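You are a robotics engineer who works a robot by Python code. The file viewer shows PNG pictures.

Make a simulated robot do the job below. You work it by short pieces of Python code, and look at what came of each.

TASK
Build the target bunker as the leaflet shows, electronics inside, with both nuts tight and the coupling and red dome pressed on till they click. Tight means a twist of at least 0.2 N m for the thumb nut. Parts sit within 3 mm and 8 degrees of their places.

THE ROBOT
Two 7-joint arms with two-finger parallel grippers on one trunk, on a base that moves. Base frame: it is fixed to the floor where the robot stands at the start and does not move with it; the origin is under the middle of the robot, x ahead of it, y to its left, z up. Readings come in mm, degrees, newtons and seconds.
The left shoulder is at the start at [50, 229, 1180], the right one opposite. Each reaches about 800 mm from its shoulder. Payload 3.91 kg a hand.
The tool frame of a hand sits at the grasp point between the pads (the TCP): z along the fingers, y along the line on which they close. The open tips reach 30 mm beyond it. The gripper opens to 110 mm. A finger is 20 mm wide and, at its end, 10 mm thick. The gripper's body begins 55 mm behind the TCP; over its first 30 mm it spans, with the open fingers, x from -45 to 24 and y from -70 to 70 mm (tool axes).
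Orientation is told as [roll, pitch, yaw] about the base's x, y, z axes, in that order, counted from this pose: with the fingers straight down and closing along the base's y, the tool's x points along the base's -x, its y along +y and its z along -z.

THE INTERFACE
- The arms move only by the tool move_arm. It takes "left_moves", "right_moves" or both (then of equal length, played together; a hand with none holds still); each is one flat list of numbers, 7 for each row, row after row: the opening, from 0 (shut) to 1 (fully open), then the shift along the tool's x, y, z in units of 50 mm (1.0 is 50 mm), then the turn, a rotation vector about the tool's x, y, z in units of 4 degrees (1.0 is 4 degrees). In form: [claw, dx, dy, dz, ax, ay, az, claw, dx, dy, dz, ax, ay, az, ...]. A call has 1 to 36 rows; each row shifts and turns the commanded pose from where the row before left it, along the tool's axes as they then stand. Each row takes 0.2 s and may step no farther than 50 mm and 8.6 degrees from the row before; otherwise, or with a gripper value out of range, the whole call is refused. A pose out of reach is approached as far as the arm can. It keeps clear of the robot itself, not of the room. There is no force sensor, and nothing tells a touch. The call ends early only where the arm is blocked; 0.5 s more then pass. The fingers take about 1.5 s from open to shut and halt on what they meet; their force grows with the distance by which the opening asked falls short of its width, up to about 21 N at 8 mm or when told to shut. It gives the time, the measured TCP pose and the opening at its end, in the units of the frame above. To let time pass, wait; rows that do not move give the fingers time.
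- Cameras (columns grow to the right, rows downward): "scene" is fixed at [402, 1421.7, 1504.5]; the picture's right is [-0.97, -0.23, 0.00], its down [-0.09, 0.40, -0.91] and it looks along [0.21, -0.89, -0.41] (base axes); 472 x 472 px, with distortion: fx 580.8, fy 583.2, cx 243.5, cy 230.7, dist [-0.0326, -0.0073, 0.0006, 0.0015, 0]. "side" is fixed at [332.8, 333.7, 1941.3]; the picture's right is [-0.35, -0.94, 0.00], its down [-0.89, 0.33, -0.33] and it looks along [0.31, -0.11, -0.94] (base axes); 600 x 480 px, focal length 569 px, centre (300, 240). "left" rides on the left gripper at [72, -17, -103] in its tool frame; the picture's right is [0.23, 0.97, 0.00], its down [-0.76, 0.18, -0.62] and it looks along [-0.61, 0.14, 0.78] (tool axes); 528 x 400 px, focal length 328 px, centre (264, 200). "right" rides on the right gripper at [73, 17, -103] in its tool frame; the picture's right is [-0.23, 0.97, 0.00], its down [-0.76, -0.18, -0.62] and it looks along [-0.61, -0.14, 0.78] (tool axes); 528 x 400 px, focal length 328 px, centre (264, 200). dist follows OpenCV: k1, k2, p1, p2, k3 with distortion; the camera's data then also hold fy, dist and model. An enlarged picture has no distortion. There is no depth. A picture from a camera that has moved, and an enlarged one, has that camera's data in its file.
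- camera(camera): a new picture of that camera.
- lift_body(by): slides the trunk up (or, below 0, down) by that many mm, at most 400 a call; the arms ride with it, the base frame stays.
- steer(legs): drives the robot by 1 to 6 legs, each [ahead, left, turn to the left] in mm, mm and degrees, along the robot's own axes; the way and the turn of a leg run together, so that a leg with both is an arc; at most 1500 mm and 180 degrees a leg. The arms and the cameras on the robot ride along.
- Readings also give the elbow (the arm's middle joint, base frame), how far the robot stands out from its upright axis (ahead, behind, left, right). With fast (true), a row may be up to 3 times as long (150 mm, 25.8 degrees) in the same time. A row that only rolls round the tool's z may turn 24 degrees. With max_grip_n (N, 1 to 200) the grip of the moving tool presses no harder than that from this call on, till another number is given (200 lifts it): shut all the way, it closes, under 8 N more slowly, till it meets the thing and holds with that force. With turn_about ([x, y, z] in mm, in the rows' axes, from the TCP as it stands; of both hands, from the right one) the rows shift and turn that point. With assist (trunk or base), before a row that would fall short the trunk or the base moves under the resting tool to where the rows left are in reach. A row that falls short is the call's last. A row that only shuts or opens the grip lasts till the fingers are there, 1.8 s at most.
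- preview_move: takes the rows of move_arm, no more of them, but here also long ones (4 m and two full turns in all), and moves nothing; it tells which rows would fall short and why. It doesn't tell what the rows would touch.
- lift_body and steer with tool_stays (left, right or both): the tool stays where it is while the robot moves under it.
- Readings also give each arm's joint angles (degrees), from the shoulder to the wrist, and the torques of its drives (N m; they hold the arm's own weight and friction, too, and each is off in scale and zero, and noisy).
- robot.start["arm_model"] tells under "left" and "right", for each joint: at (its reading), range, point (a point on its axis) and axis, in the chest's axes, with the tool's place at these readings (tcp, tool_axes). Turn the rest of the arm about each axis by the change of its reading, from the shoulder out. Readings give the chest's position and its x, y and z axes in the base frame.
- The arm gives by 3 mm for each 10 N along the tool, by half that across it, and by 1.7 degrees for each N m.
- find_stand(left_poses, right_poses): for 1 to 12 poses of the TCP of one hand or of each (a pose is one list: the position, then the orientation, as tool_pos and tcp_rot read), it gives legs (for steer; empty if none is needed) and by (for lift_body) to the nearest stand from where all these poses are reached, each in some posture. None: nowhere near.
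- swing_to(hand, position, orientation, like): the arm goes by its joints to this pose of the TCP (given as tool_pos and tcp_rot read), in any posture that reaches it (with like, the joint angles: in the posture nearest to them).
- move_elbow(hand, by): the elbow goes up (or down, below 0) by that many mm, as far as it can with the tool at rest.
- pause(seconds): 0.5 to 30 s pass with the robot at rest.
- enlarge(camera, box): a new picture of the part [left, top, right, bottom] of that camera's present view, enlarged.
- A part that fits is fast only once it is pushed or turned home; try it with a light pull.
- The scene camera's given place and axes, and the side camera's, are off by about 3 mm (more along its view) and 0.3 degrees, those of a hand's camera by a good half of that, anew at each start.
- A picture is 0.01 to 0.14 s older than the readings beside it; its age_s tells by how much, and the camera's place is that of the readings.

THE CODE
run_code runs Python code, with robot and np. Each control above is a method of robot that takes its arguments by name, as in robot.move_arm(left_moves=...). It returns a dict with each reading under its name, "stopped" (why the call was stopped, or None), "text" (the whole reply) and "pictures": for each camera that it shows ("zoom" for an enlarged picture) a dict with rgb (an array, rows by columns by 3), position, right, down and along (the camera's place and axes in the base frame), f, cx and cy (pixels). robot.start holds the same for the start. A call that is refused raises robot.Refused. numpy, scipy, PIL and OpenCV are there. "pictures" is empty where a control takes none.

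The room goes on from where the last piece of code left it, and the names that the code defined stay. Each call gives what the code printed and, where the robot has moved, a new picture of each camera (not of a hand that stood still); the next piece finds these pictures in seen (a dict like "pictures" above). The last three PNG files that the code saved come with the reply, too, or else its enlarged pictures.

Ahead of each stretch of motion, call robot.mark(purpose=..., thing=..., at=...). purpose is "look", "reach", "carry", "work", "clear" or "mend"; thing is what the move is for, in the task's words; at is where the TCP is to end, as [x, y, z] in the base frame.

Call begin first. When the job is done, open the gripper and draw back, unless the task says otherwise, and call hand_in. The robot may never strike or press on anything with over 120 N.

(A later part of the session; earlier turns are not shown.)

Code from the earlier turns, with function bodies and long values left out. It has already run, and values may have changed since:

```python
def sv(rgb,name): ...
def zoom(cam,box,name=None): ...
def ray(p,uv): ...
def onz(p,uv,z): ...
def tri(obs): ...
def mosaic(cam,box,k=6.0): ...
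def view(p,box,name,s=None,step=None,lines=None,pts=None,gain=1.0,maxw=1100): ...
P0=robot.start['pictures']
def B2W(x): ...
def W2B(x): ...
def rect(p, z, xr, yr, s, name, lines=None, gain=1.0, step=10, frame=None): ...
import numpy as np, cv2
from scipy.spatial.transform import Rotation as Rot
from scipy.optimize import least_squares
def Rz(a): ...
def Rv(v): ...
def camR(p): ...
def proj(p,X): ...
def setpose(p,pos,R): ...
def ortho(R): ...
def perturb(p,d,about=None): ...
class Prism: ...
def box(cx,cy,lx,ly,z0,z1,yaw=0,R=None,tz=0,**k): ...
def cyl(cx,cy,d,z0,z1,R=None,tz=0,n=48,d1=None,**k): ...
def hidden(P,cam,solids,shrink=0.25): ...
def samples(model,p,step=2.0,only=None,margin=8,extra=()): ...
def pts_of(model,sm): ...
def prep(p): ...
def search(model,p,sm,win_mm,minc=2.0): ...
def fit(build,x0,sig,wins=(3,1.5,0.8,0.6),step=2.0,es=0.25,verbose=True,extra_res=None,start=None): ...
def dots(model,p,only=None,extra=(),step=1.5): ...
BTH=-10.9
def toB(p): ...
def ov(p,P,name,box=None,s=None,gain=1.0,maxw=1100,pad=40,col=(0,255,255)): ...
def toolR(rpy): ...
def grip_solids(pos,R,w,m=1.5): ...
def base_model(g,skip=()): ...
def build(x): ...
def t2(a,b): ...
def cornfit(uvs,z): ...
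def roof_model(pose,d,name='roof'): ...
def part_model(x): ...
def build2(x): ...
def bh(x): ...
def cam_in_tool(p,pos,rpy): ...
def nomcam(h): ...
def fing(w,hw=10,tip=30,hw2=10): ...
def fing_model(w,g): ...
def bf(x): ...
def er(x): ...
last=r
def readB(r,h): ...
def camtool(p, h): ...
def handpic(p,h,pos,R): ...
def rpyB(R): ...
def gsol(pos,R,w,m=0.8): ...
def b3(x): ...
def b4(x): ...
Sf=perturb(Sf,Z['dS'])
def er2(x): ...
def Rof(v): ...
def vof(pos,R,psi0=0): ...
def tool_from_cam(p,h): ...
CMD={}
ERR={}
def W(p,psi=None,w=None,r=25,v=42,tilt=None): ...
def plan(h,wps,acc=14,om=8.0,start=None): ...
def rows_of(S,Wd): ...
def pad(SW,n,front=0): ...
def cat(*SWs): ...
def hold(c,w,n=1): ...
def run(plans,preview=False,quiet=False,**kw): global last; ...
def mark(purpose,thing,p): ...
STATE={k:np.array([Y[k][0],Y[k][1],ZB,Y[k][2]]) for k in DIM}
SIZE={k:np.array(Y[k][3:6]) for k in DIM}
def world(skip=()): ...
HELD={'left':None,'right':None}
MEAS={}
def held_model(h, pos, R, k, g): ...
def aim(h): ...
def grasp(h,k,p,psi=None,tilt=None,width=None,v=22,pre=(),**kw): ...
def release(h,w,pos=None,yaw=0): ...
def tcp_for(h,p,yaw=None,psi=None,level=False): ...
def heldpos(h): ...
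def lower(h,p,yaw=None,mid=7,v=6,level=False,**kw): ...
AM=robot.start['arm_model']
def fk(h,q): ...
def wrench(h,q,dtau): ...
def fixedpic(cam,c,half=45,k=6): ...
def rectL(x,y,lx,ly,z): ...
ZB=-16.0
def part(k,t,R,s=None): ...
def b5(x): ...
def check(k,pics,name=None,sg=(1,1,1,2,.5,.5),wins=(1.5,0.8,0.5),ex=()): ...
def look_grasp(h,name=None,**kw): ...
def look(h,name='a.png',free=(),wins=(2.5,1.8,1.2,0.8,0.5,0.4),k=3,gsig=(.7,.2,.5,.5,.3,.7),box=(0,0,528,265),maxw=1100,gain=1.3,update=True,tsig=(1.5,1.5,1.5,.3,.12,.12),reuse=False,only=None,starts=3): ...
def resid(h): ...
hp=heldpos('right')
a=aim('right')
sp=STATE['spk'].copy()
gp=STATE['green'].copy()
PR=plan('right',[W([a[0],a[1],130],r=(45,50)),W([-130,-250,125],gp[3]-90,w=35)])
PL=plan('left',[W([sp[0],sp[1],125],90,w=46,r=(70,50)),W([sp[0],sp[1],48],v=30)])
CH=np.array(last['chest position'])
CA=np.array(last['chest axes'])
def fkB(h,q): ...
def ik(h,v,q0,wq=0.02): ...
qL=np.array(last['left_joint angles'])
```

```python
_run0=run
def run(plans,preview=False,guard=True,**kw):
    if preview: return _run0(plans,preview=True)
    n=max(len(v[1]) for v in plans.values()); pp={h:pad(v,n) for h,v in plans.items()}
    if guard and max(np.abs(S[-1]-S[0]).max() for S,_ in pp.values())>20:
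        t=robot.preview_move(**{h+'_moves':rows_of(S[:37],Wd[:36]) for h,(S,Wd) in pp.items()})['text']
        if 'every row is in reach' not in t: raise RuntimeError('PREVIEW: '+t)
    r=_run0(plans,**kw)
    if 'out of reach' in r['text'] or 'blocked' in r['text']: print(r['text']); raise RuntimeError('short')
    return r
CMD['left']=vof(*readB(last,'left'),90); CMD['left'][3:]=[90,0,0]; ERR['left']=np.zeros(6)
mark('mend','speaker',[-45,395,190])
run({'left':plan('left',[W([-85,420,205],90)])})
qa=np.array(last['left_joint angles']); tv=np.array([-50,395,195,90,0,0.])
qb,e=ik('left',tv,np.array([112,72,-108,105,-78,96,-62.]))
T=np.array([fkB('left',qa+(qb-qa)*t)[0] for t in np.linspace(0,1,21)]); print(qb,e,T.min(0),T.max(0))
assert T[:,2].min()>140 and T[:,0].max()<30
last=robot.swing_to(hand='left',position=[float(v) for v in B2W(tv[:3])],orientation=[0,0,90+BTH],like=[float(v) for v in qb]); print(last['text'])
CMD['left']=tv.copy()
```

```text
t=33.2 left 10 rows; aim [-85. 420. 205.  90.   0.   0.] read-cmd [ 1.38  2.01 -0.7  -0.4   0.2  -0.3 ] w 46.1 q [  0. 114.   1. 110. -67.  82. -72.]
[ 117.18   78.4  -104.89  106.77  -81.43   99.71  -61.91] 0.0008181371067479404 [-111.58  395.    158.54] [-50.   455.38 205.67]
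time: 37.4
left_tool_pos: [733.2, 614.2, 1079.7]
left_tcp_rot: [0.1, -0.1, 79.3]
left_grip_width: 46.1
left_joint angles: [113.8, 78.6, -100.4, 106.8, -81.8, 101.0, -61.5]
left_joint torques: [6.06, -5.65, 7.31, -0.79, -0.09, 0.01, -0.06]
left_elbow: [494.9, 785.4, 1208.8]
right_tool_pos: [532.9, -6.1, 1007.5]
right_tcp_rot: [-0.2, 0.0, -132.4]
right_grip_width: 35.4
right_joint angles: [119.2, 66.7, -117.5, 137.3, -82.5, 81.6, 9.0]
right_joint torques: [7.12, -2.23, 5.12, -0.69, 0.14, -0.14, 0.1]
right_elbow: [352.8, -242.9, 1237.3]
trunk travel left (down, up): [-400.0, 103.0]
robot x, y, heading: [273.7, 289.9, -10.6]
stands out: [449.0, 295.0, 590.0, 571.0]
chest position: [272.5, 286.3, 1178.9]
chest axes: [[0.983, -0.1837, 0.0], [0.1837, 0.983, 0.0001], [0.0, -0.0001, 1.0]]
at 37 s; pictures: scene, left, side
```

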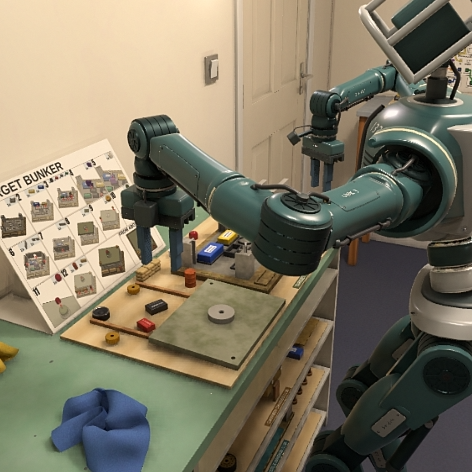

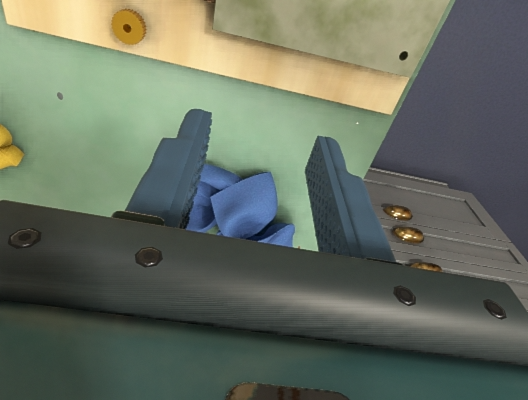

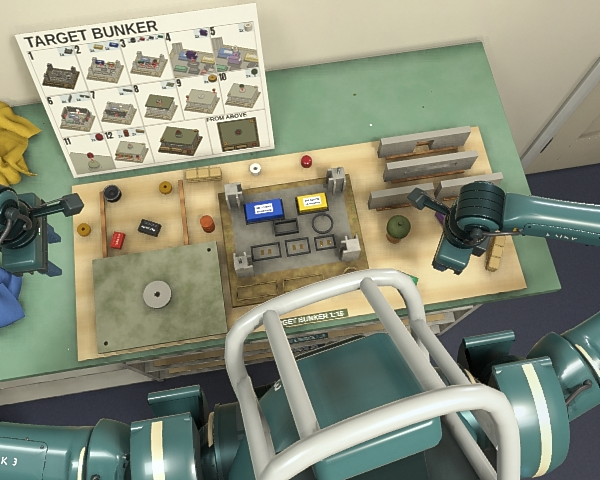

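```python
mark('reach','speaker',[sp[0],sp[1],20])
run({'left':plan('left',[W([sp[0],sp[1],110],90,r=(70,45)),W([sp[0],sp[1],46],v=30)])})
x=look('left')
```

```text
t=39.8 left 10 rows; aim [134.14 346.41  46.    90.     0.     0.  ] read-cmd [-0.8  -0.24  0.5   0.2  -0.    0.1 ] w 46.1 q [  91.   43. -104.   61.  -83.   79.  -73.]
 fit [(377, 0.64, 0.095)] [(169, [136.5, 345.3, 45.8]), (75, [133.5, 347.8, 46.8]), (81, [134.2, 346.9, 47.2])]
 tool [136.54 345.32  45.85  90.43  -0.08   0.16] sd [0.13 0.11 0.24] 
  minus aim [ 2.4  -1.09 -0.15  0.43 -0.08  0.16] minus read [ 2.71 -1.12 -0.78  0.27 -0.06  0.09]
at 40 s; pictures: scene, left, side, a.png
```

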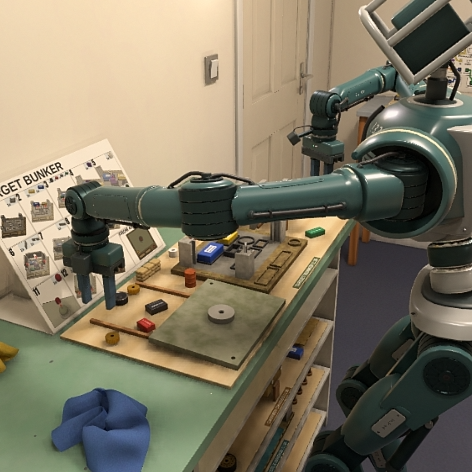

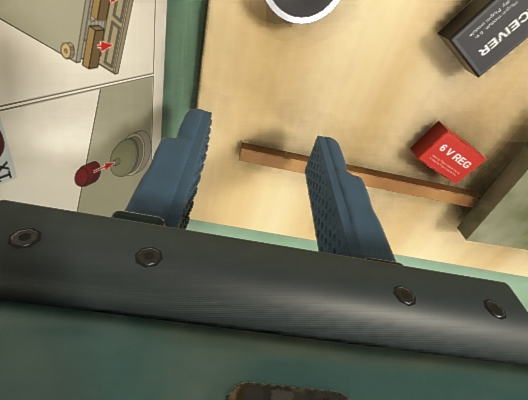

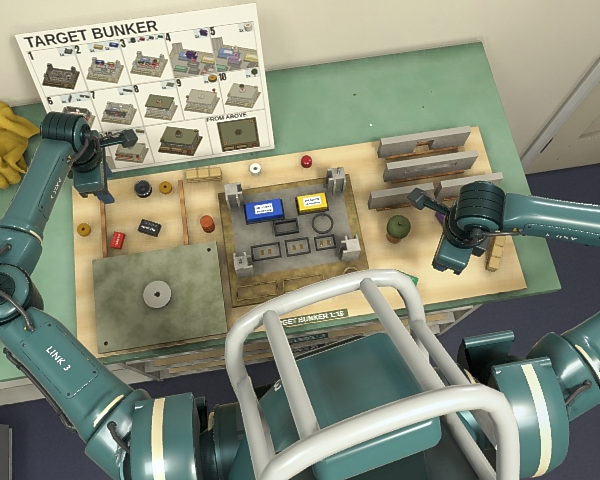

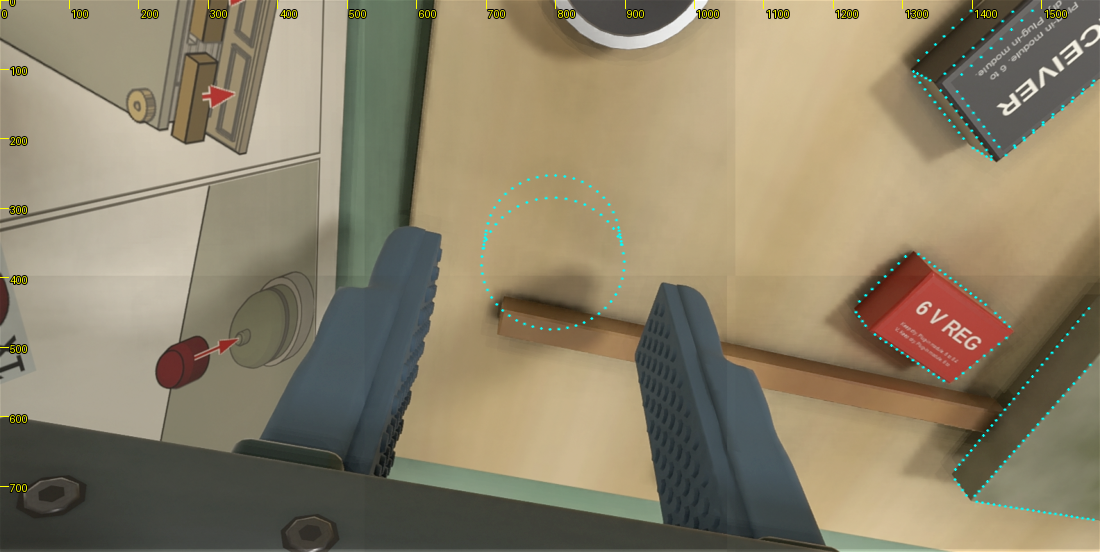

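```python
c=np.array([100,290,-10.]); ps_=fixedpic('side',c,130); pc=fixedpic('scene',c,130)
p0=onz(toB(P0['side']),(143,187),-5); print(p0)
STATE['spk'][:2]=p0[:2]+[-1,-2]
ex=MEAS['left'][3]
v=check('spk',[ps_,pc],None,sg=(3,3,.5,0,1,1),wins=(5,4,3,2,1,0.6),ex=ex); STATE['spk'][:2]=v[:2]
for k in ('nut2','black','red','nut1'): check(k,[ps_,pc],ex=ex); print('   was',STATE[k])
m=world(); ov(ps_,dots(m,ps_,None,ex),'a.png',box=[0,0,*ps_['rgb'].shape[1::-1]],maxw=900); ov(pc,dots(m,pc,None,ex),'b.png',box=[0,0,*pc['rgb'].shape[1::-1]],maxw=900)
```

```text
[141.22 281.76  -5.  ]
fit (n,inlier,med): [(96, 0.81, 0.115), (58, 0.38, 0.335)]
 check spk [134.3  283.87 -15.97   0.    -1.16   2.26] sd [0.09 0.06 0.08 0.   0.3  0.37]
fit (n,inlier,med): [(64, 0.78, 0.159), (64, 0.64, 0.203)]
 check nut2 [128.97 238.22 -15.8   -0.5    0.29   0.36] sd [0.08 0.07 0.09 1.94 0.41 0.42]
   was [129.   238.27 -16.     0.  ]
fit (n,inlier,med): [(308, 0.53, 0.181), (272, 0.74, 0.153)]
 check black [ 47.59 277.39 -15.64 -27.15  -0.4    0.8 ] sd [0.04 0.04 0.04 0.12 0.14 0.18]
   was [ 47.92 277.38 -16.   -26.6 ]
fit (n,inlier,med): [(110, 0.82, 0.176), (109, 0.64, 0.079)]
 check red [ 31.7  341.63 -15.78  70.39   0.86   0.24] sd [0.05 0.05 0.05 0.21 0.37 0.27]
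   was [ 31.77 341.48 -16.    71.02]
fit (n,inlier,med): [(42, 0.83, 0.148), (64, 0.67, 0.131)]
 check nut1 [ 64.09 405.4  -14.66  -0.17  -0.02   0.17] sd [0.08 0.08 0.09 1.97 0.4  0.43]
   was [ 64.19 405.5  -16.     0.  ]
at 40 s; pictures: a.png, b.png
```

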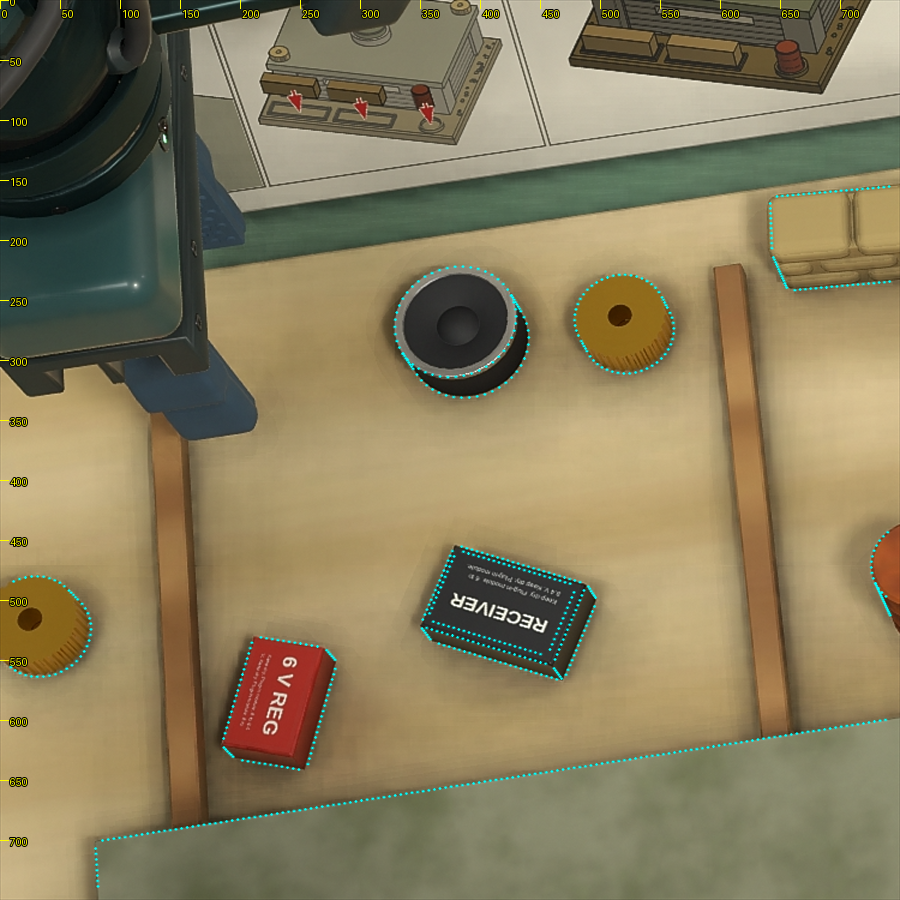

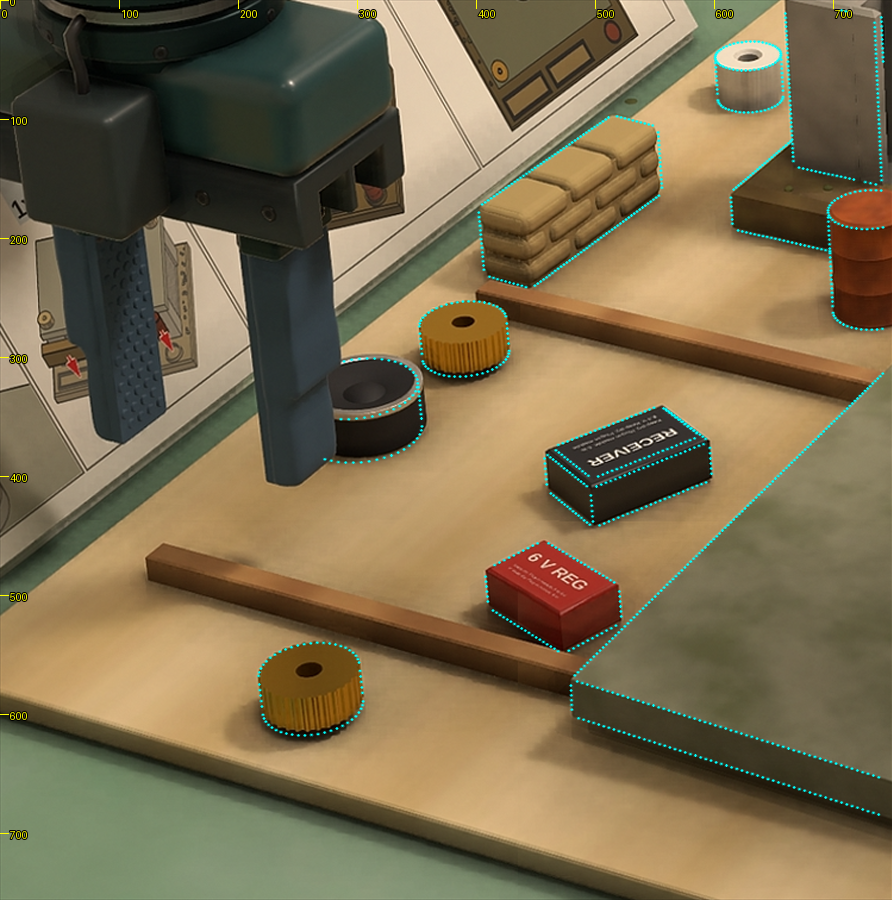

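```python
SIZE['black'][2:]=[13.9,.8]; SIZE['green'][2:]=[13.7,.8]; SIZE['red'][2:]=[12.8,.8]; SIZE['spk']=np.array([34,15.7])
STATE['black'][:2]=[47.7,277.35]; STATE['green'][:2]=[-137.5,-198.2]
_part1=part
def part(k,t,R,s=None):
    m=_part1(k,t,R,s)
    if k=='spk': m[k].use='sil'
    return m
v=check('spk',[ps_,pc],None,sg=(1,1,1,0,.1,.1),ex=ex); STATE['spk'][:2]=v[:2]; sp=STATE['spk'].copy()
mark('reach','speaker',[sp[0],sp[1],20])
run({'left':plan('left',[W([sp[0],sp[1],44],90,v=30)])})
x=look('left',free=['spk'],tsig=(2,2,2,.3,.12,.12),starts=5)
```

```text
fit (n,inlier,med): [(74, 0.68, 0.115), (44, 0.27, 0.356)]
 check spk [134.93 284.15 -16.51   0.     0.     0.  ] sd [0.07 0.05 0.1  0.   0.1  0.1 ]
t=41.3 left 5 rows; aim [134.93 284.15  44.    90.    -0.08   0.16] read-cmd [-0.74 -0.27 -0.75  0.23  0.1  -0.  ] w 46.1 q [  91.   39. -104.   66.  -84.   78.  -64.]
 fit [(346, 0.79, 0.052)] [(196, [134.0, 283.7, 43.9]), (112, [131.8, 285.0, 44.7]), (199, [134.0, 283.7, 44.0]), (200, [133.9, 283.8, 43.7]), (199, [133.9, 283.8, 43.7])]
 tool [133.85 283.78  43.66  89.87  -0.1    0.01] sd [0.09 0.1  0.19] 
  minus aim [-1.07 -0.37 -0.34 -0.13 -0.02 -0.16] minus read [ 1.95 -1.26 -0.55  0.14 -0.19  0.01]
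  spk [136.05 282.66 -16.     0.  ] change [ 1.13 -1.49  0.    0.  ]
at 41 s; pictures: scene, left, side, a.png
```

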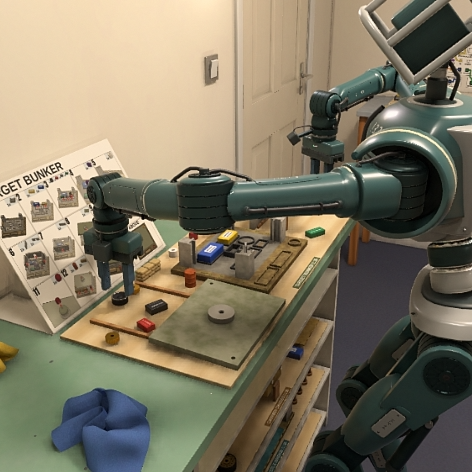

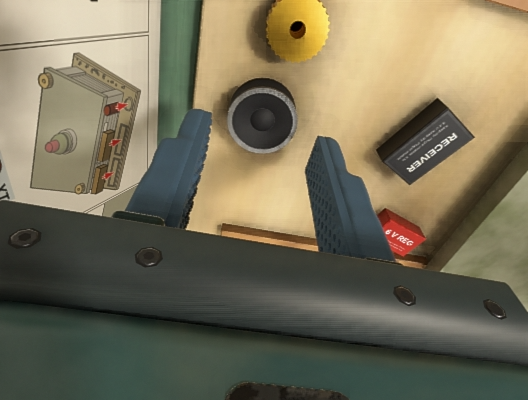

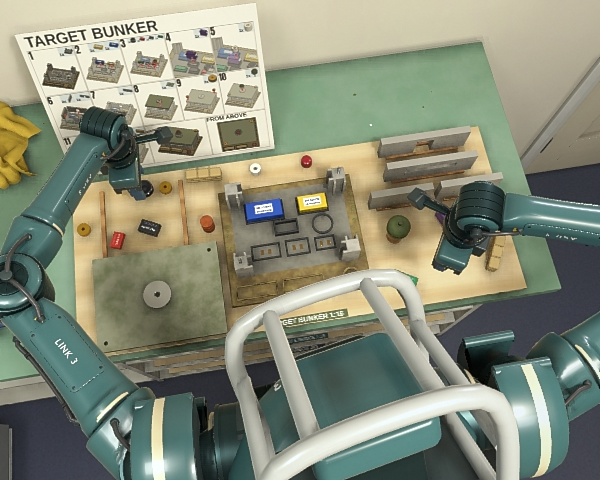

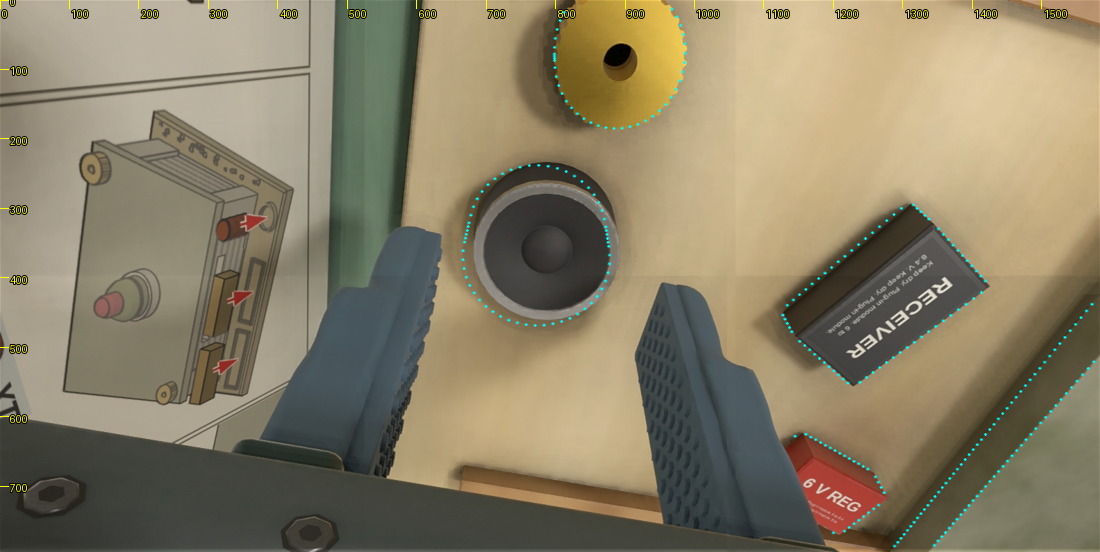

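```python
SIZE['spk']=np.array([34,15.,30.,15.])
def part(k,t,R,s=None):
    s=SIZE.get(k) if s is None else s
    if k=='spk':
        return {'spk':cyl(t[0],t[1],s[0],0,s[1],R=R,tz=t[2],use='sil'),'spk_ring':cyl(t[0],t[1],s[2],s[3]-.01,s[3],R=R,tz=t[2]+0.06,use='top',occ=False)}
    return _part1(k,t,R,s)
def score(x): return sum(float((o['w']*np.exp(-(r/0.15)**2)).sum()) for (sm,o),r in zip(x['_obs'],x['_res']) if o is not None)
def msfit(b,x0,sg,key,offs,wins=(1.2,0.8,0.5,0.4),step=1):
    best=None
    for d in offs:
        s={key:np.array(x0[key],float).copy()}; s[key][:len(d)]+=d
        x=fit(b,x0,sg,wins=wins,step=step,verbose=False,start=s)
        if best is None or score(x)>score(best): best=x
    return best
GRID=[(i,j) for i in (-1.2,0,1.2) for j in (-1.2,0,1.2)]
xx,pp,m,ex=MEAS['left']
def b6(x):
    m=part('spk',np.array([*x['p'],ZB]),np.eye(3),x['s']); return [(m,p,None,e) for p,e in ((pp,ex),(ps_,()),(pc,ex))]
x=msfit(b6,dict(p=np.array([134.3,283.5]),s=SIZE['spk']),dict(p=2,s=[.2,1,1,1]),'p',GRID); print(x['p'],x['s'],x['_info'])
SIZE['spk']=x['s']; STATE['spk'][:2]=x['p']
ov(pp,dots(b6(x)[0][0],pp,step=1),'a.png',maxw=600)
```

```text
[133.81 281.85] [34.22 13.24 31.38 15.8 ] [(116, 0.75, 0.073), (116, 0.36, 0.359), (101, 0.39, 0.23)]
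at 41 s; pictures: a.png
```

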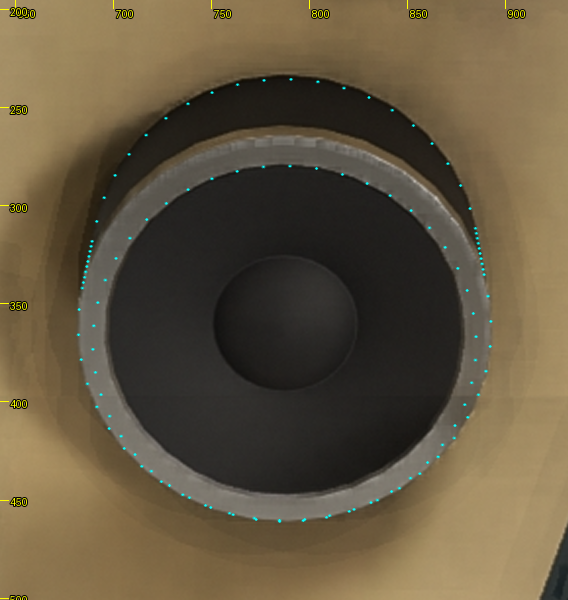

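```python
x=msfit(b6,dict(p=np.array([134.,281.8]),s=np.array([34,14,29,14.5])),dict(p=2,s=[.1,1,1,1]),'p',[(0,0),(0,.7),(0,-.7)]); print(x['p'],x['s'],x['_info'])
SIZE['spk']=x['s']; STATE['spk'][:2]=x['p']; sp=STATE['spk'].copy()
grasp('left','spk',[sp[0],sp[1],ZB+6.5+30],90,width=34)
x=look('left','b.png',gsig=(1.5,.3,.7,0,.2,.3),maxw=800)
tp,ps,_=tcp_for('left',[-1.9,-62,16],psi=0); print(tp,ps)
mark('carry','speaker',tp-[0,0,16])
a=aim('left')
run({'left':plan('left',[W([a[0],a[1],128],r=(50,60)),W([tp[0],tp[1],128],ps,r=(60,45)),W(tp,v=30)])})
x=look('left',gsig=(.7,.2,.5,0,.3,.5),starts=5)
```

```text
[133.96 281.3 ] [33.85 14.67 29.   14.5 ] [(72, 0.93, 0.056), (72, 0.42, 0.275), (63, 0.43, 0.243)]
t=42.8 left 6 rows; aim [133.96 281.3   20.5   90.    -0.1    0.01] read-cmd [-0.33  1.09  0.91  0.1   0.    0.  ] w 32.6 q [  88.   38. -104.   65.  -85.   76.  -64.]
 gripped spk w 32.6 g [  0.06   0.   -36.5    0.    -0.01  -0.1 ]
 fit [(302, 0.82, 0.054)] [(169, [134.8, 281.7, 21.1]), (102, [132.9, 282.7, 22.1]), (169, [134.8, 281.8, 21.1])]
 tool [134.82 281.8   21.09  89.83  -0.08  -0.06] sd [0.07 0.08 0.19] 
  minus aim [ 0.86  0.5   0.59 -0.17  0.01 -0.07] minus read [ 2.19 -1.85 -0.6   0.03 -0.08 -0.04]
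 held spk [ -0.41   0.27 -36.79   0.    -0.03  -0.07] sd [0.15 0.07 0.26] change [-0.47  0.27 -0.29  0.   -0.02  0.02]
 part at [134.59 281.34 -15.7   89.83  -0.01  -0.09]
[ -1.53 -62.21  52.79] 0
t=46.9 left 18 rows; aim [ -1.53 -62.21  52.79   0.    -0.08  -0.06] read-cmd [-1.56 -1.27 -0.69  0.03 -0.2  -0.2 ] w 32.6 q [  91.    5. -101.   84.  -88.   79. -101.]
 fit [(1213, 0.86, 0.051)] [(783, [-4.0, -61.9, 52.6]), (783, [-4.0, -61.9, 52.6]), (442, [-0.8, -61.8, 52.9]), (325, [-3.0, -62.2, 52.6]), (782, [-4.0, -61.9, 52.6])]
 tool [ -4.02 -61.94  52.65  -0.09  -0.13  -0.02] sd [0.04 0.03 0.04] 
  minus aim [-2.49  0.28 -0.15 -0.09 -0.05  0.04] minus read [0.62 0.   0.22 0.02 0.1  0.21]
 held spk [ -0.4    0.26 -36.74   0.    -0.03  -0.02] sd [0.14 0.07 0.24] change [ 0.01 -0.01  0.05  0.    0.    0.05]
 part at [ -4.41 -61.76  15.9   -0.09  -0.16  -0.04]
at 47 s; pictures: scene, left, side, b.png, a.png
```

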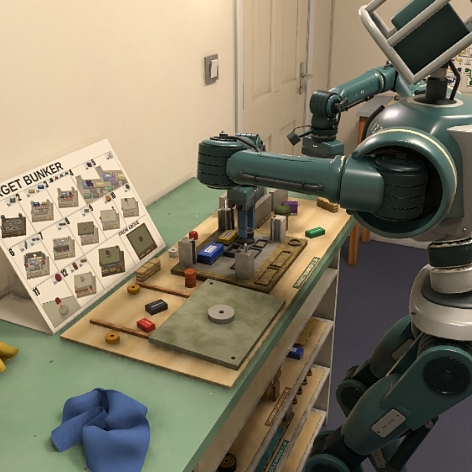

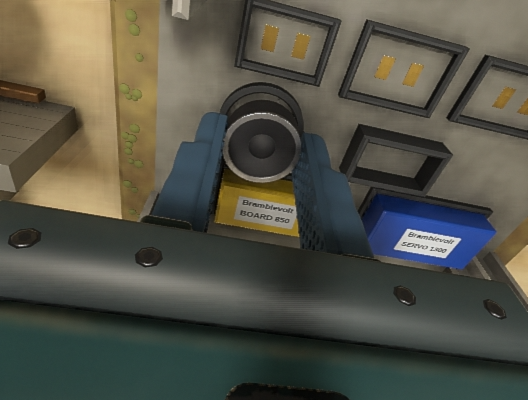

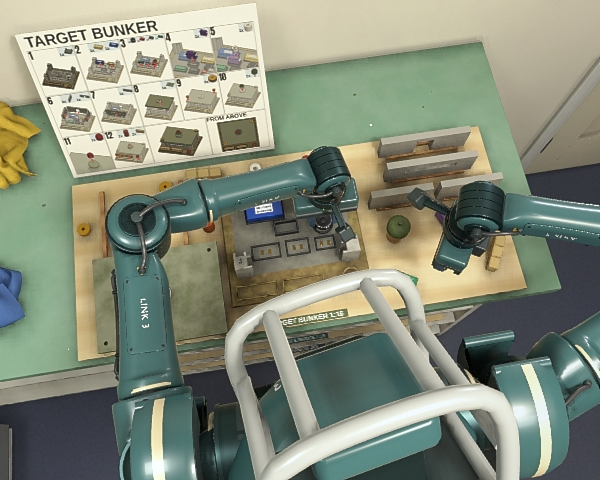

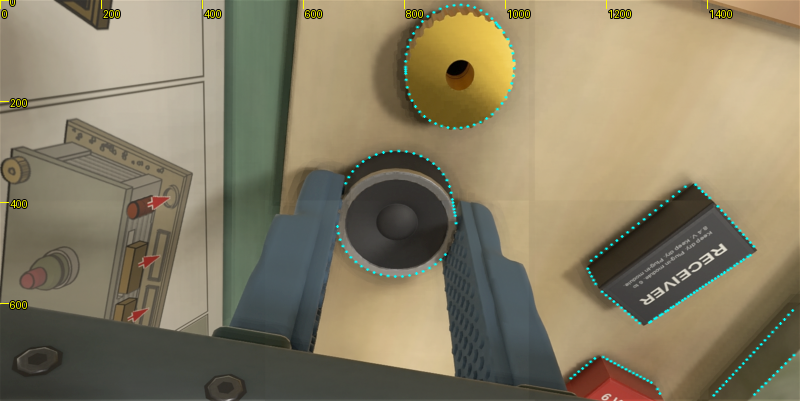

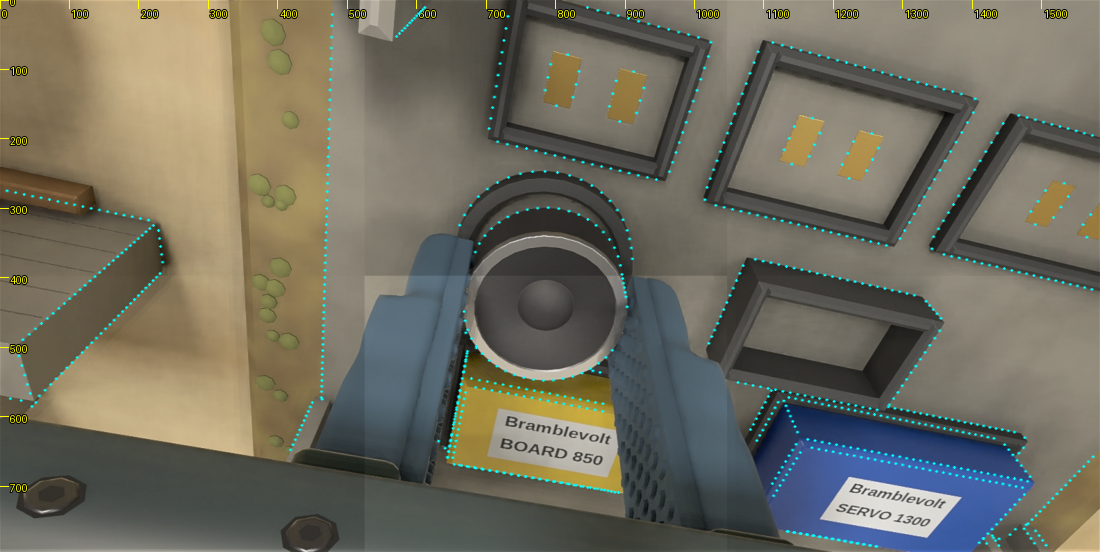

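```python
lower('left',[-1.9,-62.05,-0.3],mid=8)
x=look('left',gsig=(.7,.2,.5,0,.3,.5),wins=(1.8,1.2,0.8,0.5,0.4),maxw=900)
```

```text
t=48.0 left 4 rows; aim [ -1.51 -62.23  36.44  -0.09  -0.13  -0.02] read-cmd [ 0.15 -0.16 -0.29  0.13 -0.2  -0.2 ] w 32.6 q [  90.    4. -102.   83.  -89.   78. -102.]
 fit [(1005, 0.83, 0.047)] [(621, [-1.0, -61.7, 37.2]), (635, [-1.1, -61.7, 37.2]), (614, [-1.0, -61.7, 37.1])]
 tool [ -1.09 -61.67  37.25  -0.04  -0.23  -0.21] sd [0.03 0.03 0.04] 
  minus aim [ 0.43  0.56  0.8   0.06 -0.1  -0.19] minus read [-0.35 -0.31 -0.47  0.03 -0.03  0.01]
 held spk [ -0.57   0.19 -36.52   0.    -0.02  -0.05] sd [0.17 0.08 0.26] change [-0.17 -0.07  0.23  0.    0.   -0.03]
 part at [ -1.52 -61.62   0.73  -0.04  -0.25  -0.26]
at 48 s; pictures: scene, left, side, a.png
```

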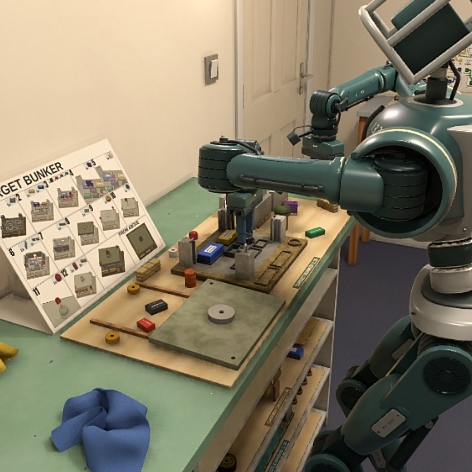

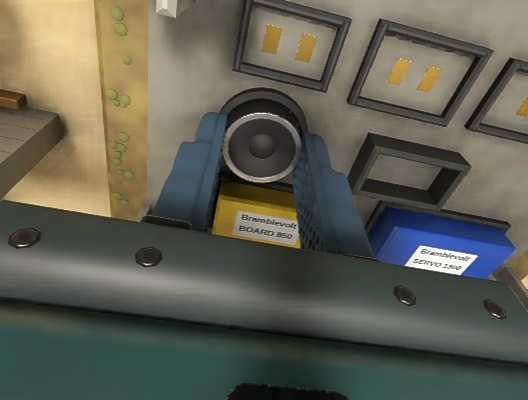

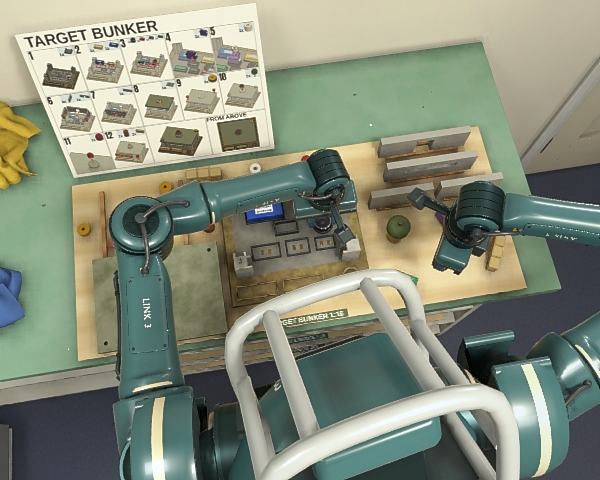

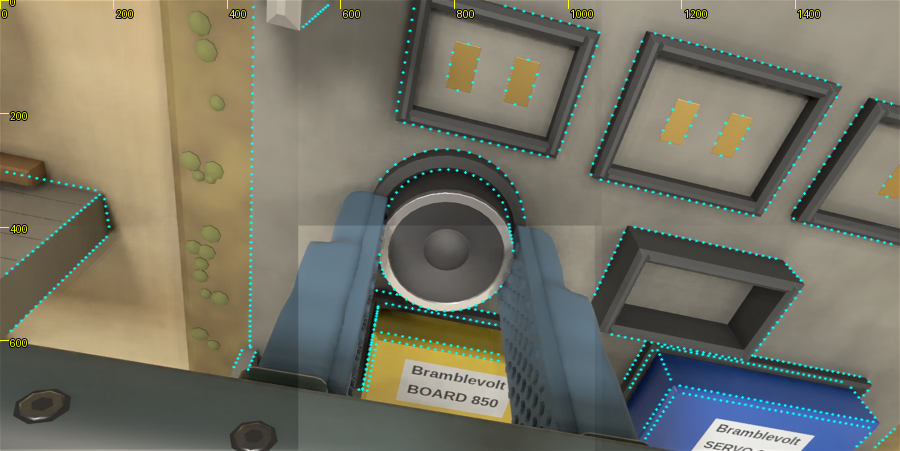

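```python
hp=heldpos('left')
mark('clear','speaker',aim('left')[:3]+[0,0,70])
run({'left':release('left',41,pos=[hp[0],hp[1],0])})
a=aim('left'); rp=STATE['red'].copy()
mark('reach','red regulator',[rp[0],rp[1],20])
run({'left':plan('left',[W([a[0],a[1],128],r=(45,60)),W([rp[0],rp[1],122],rp[3],r=(70,45)),W([rp[0],rp[1],46],v=30)])})
x=look('left',free=['red'],starts=5,tsig=(2,2,2,.3,.12,.12),maxw=900)
ps_=fixedpic('side',np.array([0,0,10.]),110); 
for k in ('blue','spk'): check(k,[ps_],sg=(1,1,.1,1 if k!='spk' else 0,.1,.1))
```

```text
t=48.5 left 1 rows; aim [ -1.09 -61.67  37.25  -0.04  -0.23  -0.21] read-cmd [ 0.11 -0.48 -0.39  0.13  0.1  -0.1 ] w 40.7 q [  90.    4. -102.   83.  -89.   78. -102.]
t=52.4 left 17 rows; aim [ 31.77 341.48  46.    71.02  -0.23  -0.21] read-cmd [-0.77  0.42  0.56 -0.02 -0.07 -0.19] w 40.5 q [  93.   61. -106.   94.  -89.   77.  -77.]
 fit [(289, 0.84, 0.05)] [(174, [32.9, 341.3, 44.8]), (159, [31.0, 338.1, 48.4]), (167, [32.9, 341.4, 44.6]), (96, [31.2, 340.8, 49.8]), (160, [31.0, 338.1, 48.5])]
 tool [ 32.9  341.35  44.83  70.8   -0.23  -0.29] sd [0.07 0.12 0.16] 
  minus aim [ 1.13 -0.13 -1.17 -0.22  0.   -0.08] minus read [ 1.44 -0.55 -1.51 -0.08 -0.15 -0.12]
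  red [ 31.73 341.99 -16.    70.86] change [-0.04  0.51  0.   -0.15]
fit (n,inlier,med): [(477, 0.72, 0.131)]
 check blue [40.98 47.78  0.03  0.12 -0.03 -0.25] sd [0.05 0.04 0.1  0.08 0.1  0.09]
fit (n,inlier,med): [(72, 0.81, 0.121)]
 check spk [ -1.36 -61.69   0.01  -0.04   0.     0.01] sd [0.08 0.06 0.1  0.   0.1  0.1 ]
at 52 s; pictures: scene, left, side, a.png
```

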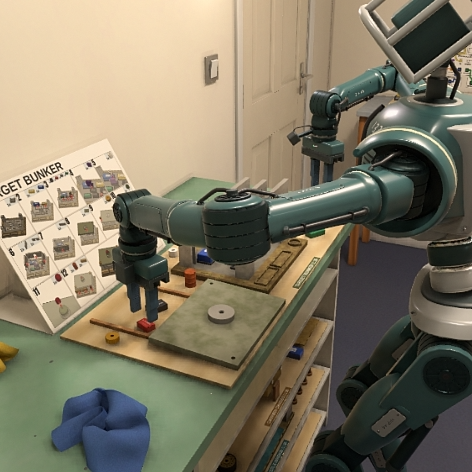

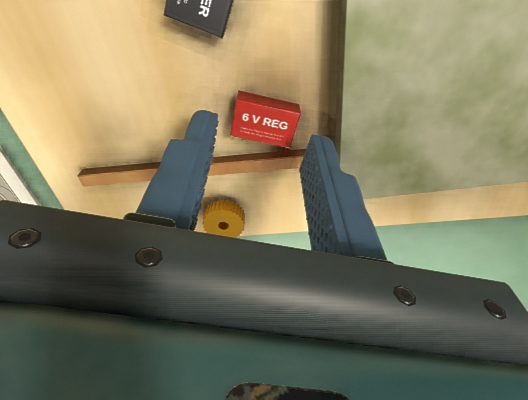

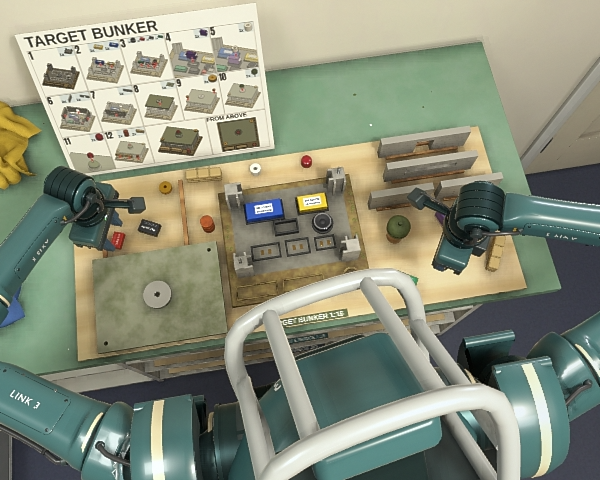

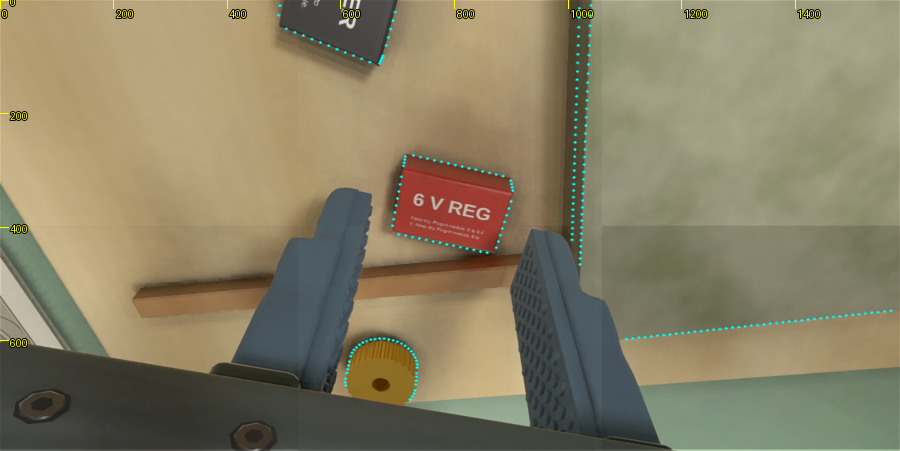

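```python
xx,pp,m,ex=MEAS['left']
print('rail',[np.round(onz(Sf,u,-8),1) for u in [(258,886),(279,883)]], np.round(onz(pp,(905,452),-16),1), np.round(onz(pp,(900,472),-8),1))
rp=STATE['red'].copy(); A=Rz(rp[3]); gp_=rp[:3]+A@np.array([-0.5,0,0])
print('finger corners',[np.round(gp_+A@np.array([sx*10,30.2,0]),1) for sx in (1,-1)])
grasp('left','red',[gp_[0],gp_[1],ZB+6+30],rp[3],width=32,v=16)
x=look('left','b.png',gsig=(1.5,.3,.7,.5,.2,.3),maxw=800)
tp,ps,_=tcp_for('left',[-41.3,-60,18],yaw=0,psi=0); print(tp,ps)
mark('carry','red regulator',tp-[0,0,18])
a=aim('left')
run({'left':plan('left',[W([a[0],a[1],130],r=(50,60)),W([tp[0]+2,tp[1]+3,130],ps,r=(60,25)),W(tp+[1.5,2,0],v=30)])})
x=look('left',starts=5)
```

```text
rail [array([  0.5, 371.6,  -8. ]), array([  0.5, 364.8,  -8. ])] [ 13.1 365.2 -16. ] [ 14.7 364.6  -8. ]
finger corners [array([  6.3, 360.9, -16. ]), array([ -0.2, 342. , -16. ])]
t=54.0 left 6 rows; aim [ 31.57 341.52  20.    70.86  -0.23  -0.29] read-cmd [-0.02 -1.5   1.49 -0.09 -0.16 -0.16] w 31.2 q [  91.   61. -106.   93.  -91.   74.  -77.]
 gripped red w 31.2 g [  0.58   0.   -36.     0.     0.35  -0.12]
 fit [(225, 0.8, 0.029)] [(150, [31.5, 341.0, 20.0]), (120, [29.7, 338.0, 23.1]), (150, [31.5, 341.0, 20.0])]
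 tool [ 31.51 340.96  20.    70.76  -0.15  -0.19] sd [0.05 0.09 0.13] 
  minus aim [-0.06 -0.56  0.   -0.1   0.08  0.1 ] minus read [ 1.47  0.19 -1.96 -0.08 -0.03 -0.02]
 held red [  1.31   0.08 -36.1    0.09   0.33  -0.13] sd [0.25 0.19 0.53] change [ 0.73  0.08 -0.1   0.09 -0.02 -0.  ]
 part at [ 31.98 342.13 -16.1   70.86   0.08   0.08]
[-42.73 -59.99  54.09] -0.0927948414822879
t=57.9 left 17 rows; aim [-41.23 -57.99  54.09  -0.09  -0.15  -0.19] read-cmd [-0.48 -0.88  0.4   0.17  0.    0.  ] w 30.7 q [  92.    7. -102.   94.  -89.   79.  -94.]
 fit [(1107, 0.91, 0.041)] [(778, [-42.2, -57.4, 54.8]), (778, [-42.2, -57.4, 54.8]), (778, [-42.2, -57.4, 54.8]), (778, [-42.2, -57.4, 54.8]), (778, [-42.2, -57.4, 54.8])]
 tool [-42.24 -57.37  54.77   0.16   0.17   0.05] sd [0.03 0.02 0.04] 
  minus aim [-1.01  0.62  0.68  0.26  0.31  0.24] minus read [ 0.63 -0.02 -0.09 -0.07  0.06  0.07]
 held red [  1.45   0.12 -36.93   0.07   0.33  -0.31] sd [0.21 0.17 0.37] change [ 0.14  0.04 -0.83 -0.02 -0.   -0.18]
 part at [-40.82 -57.14  17.84   0.24   0.49  -0.26]
at 58 s; pictures: scene, left, side, b.png, a.png
```

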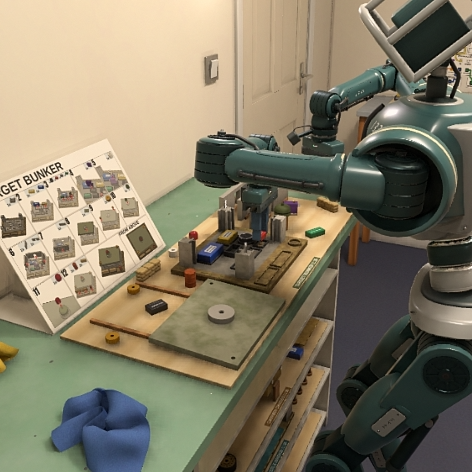

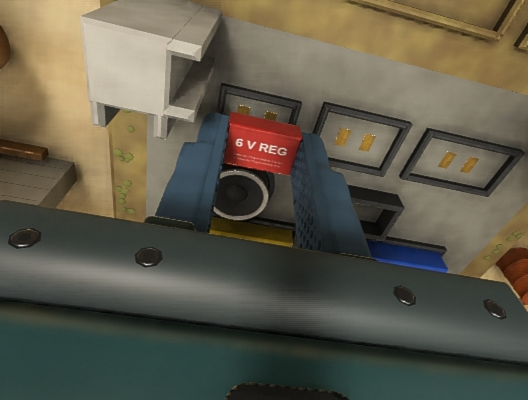

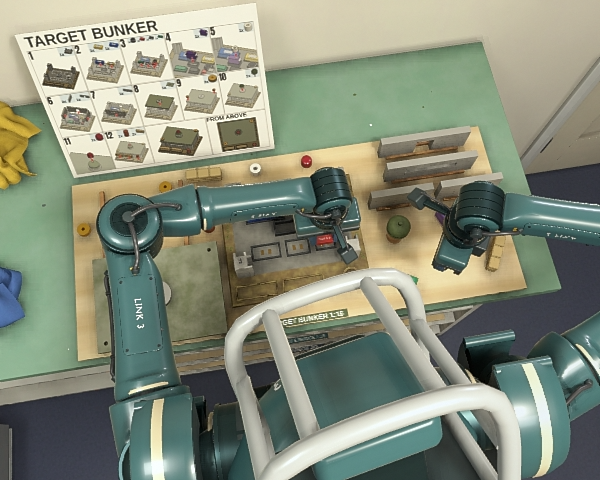

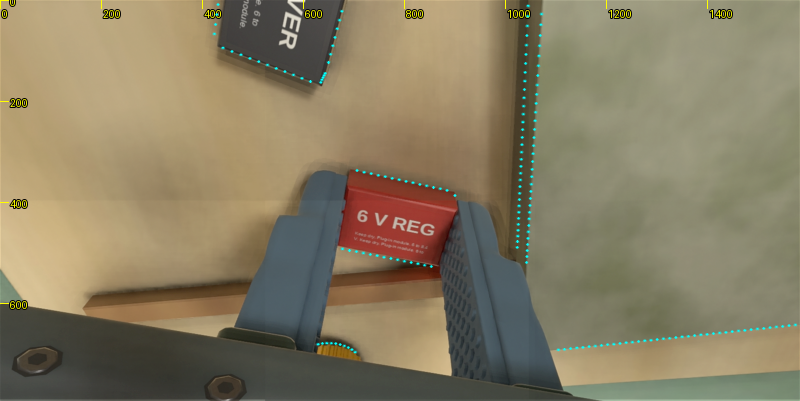

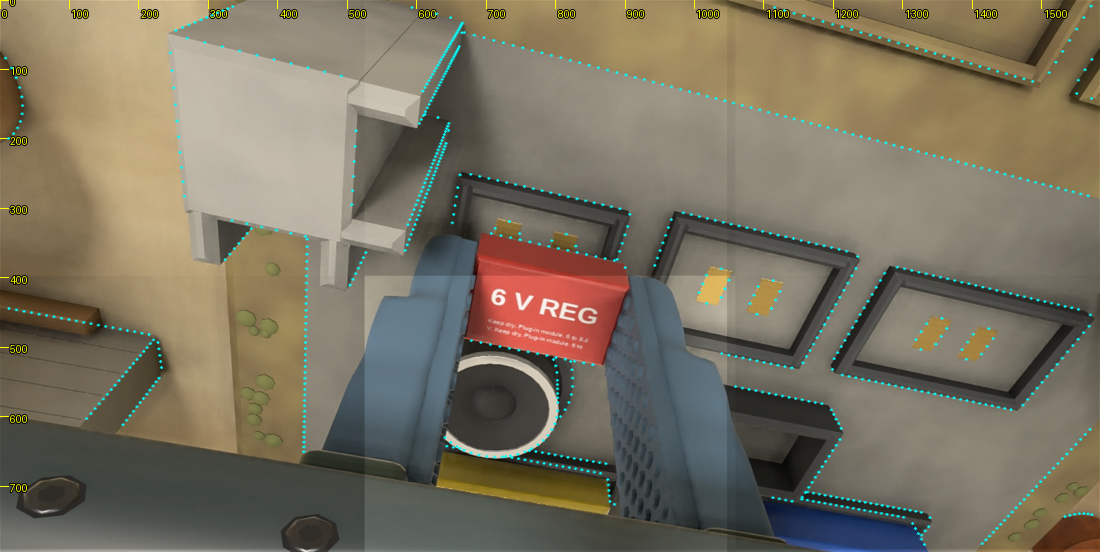

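```python
g=HELD['left'][1]; g[0]=1.25; g[2]=-36.5
lower('left',[-42,-60,-0.3],yaw=0,mid=8)
x=look('left',wins=(1.8,1.2,0.8,0.5,0.4),maxw=900,gsig=(.3,.2,.2,.5,.2,.3))
```

```text
t=59.2 left 4 rows; aim [-43.22 -60.22  36.2   -0.07   0.17   0.05] read-cmd [-0.31  0.39  1.57  0.41 -0.1  -0.  ] w 30.7 q [  90.    6. -103.   92.  -90.   77.  -94.]
 fit [(885, 0.96, 0.038)] [(691, [-43.0, -60.3, 37.3]), (691, [-43.0, -60.3, 37.3]), (691, [-43.0, -60.3, 37.3])]
 tool [-43.05 -60.3   37.26   0.19   0.05   0.02] sd [0.02 0.02 0.05] 
  minus aim [ 0.17 -0.08  1.06  0.27 -0.11 -0.03] minus read [ 0.55 -0.98 -0.74 -0.05  0.07  0.  ]
 held red [  1.16   0.13 -36.63   0.06   0.32  -0.35] sd [0.1  0.17 0.18] change [-0.09  0.01 -0.13 -0.01 -0.   -0.04]
 part at [-41.9  -60.14   0.62   0.25   0.38  -0.33]
at 59 s; pictures: scene, left, side, a.png
```

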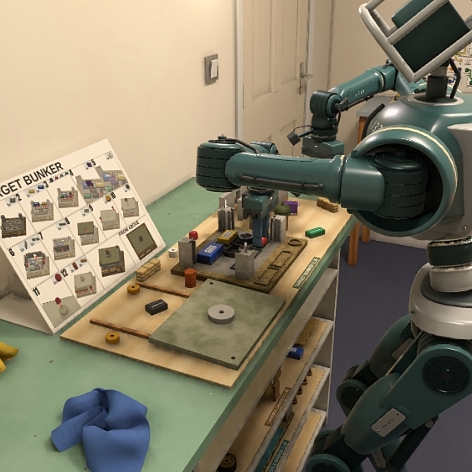

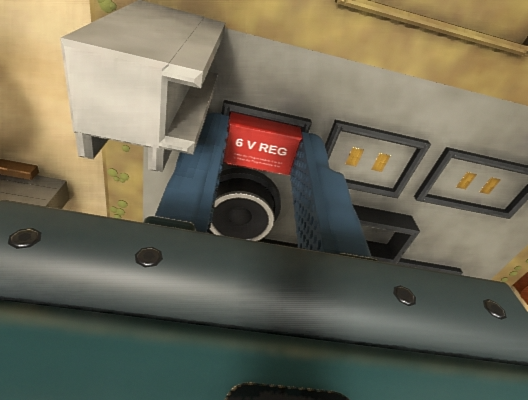

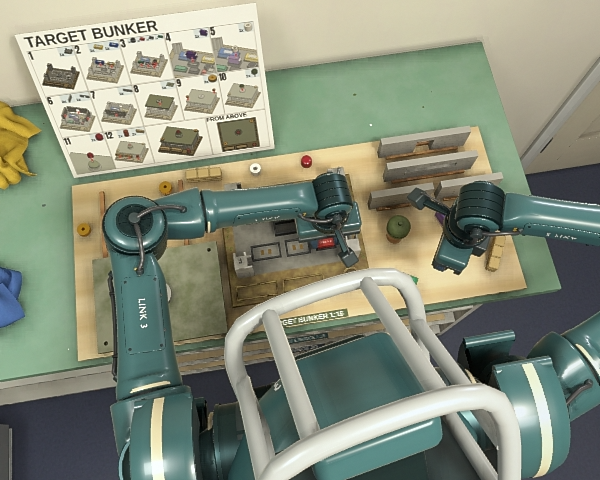

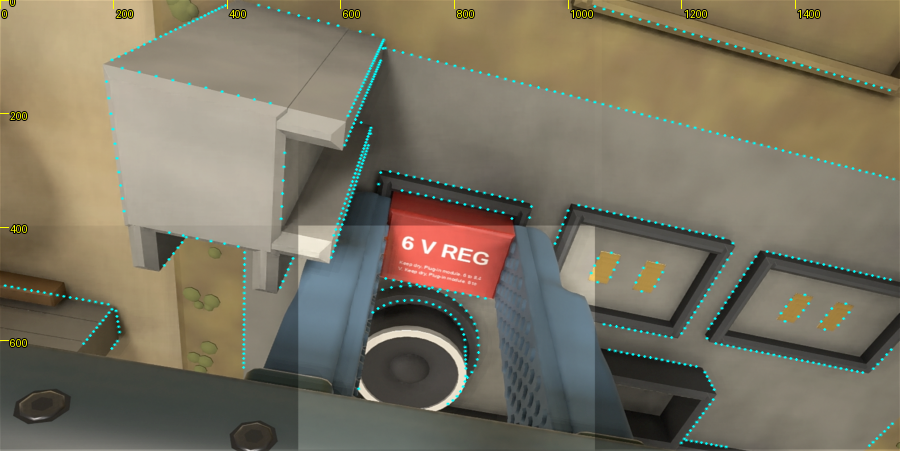

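```python
hp=heldpos('left')
mark('clear','red regulator',aim('left')[:3]+[0,0,70])
run({'left':release('left',36.5,pos=[hp[0],hp[1],0])})
a=aim('left'); kp=STATE['black'].copy()
mark('reach','black receiver',[kp[0],kp[1],20])
run({'left':plan('left',[W([a[0]+2,a[1],55],r=10),W([a[0]+4,a[1]+1,128],r=(35,60)),W([kp[0],kp[1],122],kp[3]+90,r=(70,45)),W([kp[0],kp[1],46],v=30)])})
x=look('left',free=['black'],starts=5,tsig=(2,2,2,.3,.12,.12),maxw=900)
ps_=fixedpic('side',np.array([-42,-60,5.]),35); pc=fixedpic('scene',np.array([-42,-60,5.]),35)
v=check('red',[ps_,pc],'b.png')
```

```text
t=59.7 left 1 rows; aim [-43.05 -60.3   37.26   0.19   0.05   0.02] read-cmd [-0.31  0.39  1.47  0.01  0.    0.1 ] w 36.0 q [  90.    6. -103.   93.  -90.   77.  -94.]
t=63.0 left 15 rows; aim [ 47.7  277.35  46.    63.4    0.05   0.02] read-cmd [-2.02 -0.04  0.23 -0.1  -0.09  0.05] w 36.0 q [  93.   52. -106.   93.  -89.   76.  -77.]
 fit [(379, 0.85, 0.048)] [(248, [47.5, 276.7, 44.6]), (173, [45.2, 275.7, 46.4]), (241, [47.5, 277.1, 44.4]), (238, [47.5, 277.0, 44.2]), (243, [47.5, 277.0, 44.3])]
 tool [ 47.54 276.68  44.59  62.98  -0.16   0.07] sd [0.08 0.09 0.08] 
  minus aim [-0.16 -0.67 -1.41 -0.42 -0.21  0.05] minus read [ 1.86 -1.38 -0.36 -0.04 -0.03  0.04]
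  black [ 47.94 277.44 -16.   -26.81] change [ 0.24  0.09  0.   -0.21]
fit (n,inlier,med): [(110, 0.75, 0.089), (109, 0.49, 0.054)]
 check red [-42.06 -59.98   0.29   0.21   0.56   0.31] sd [0.07 0.08 0.09 0.24 0.32 0.39]
at 63 s; pictures: scene, left, side, a.png, b.png
```

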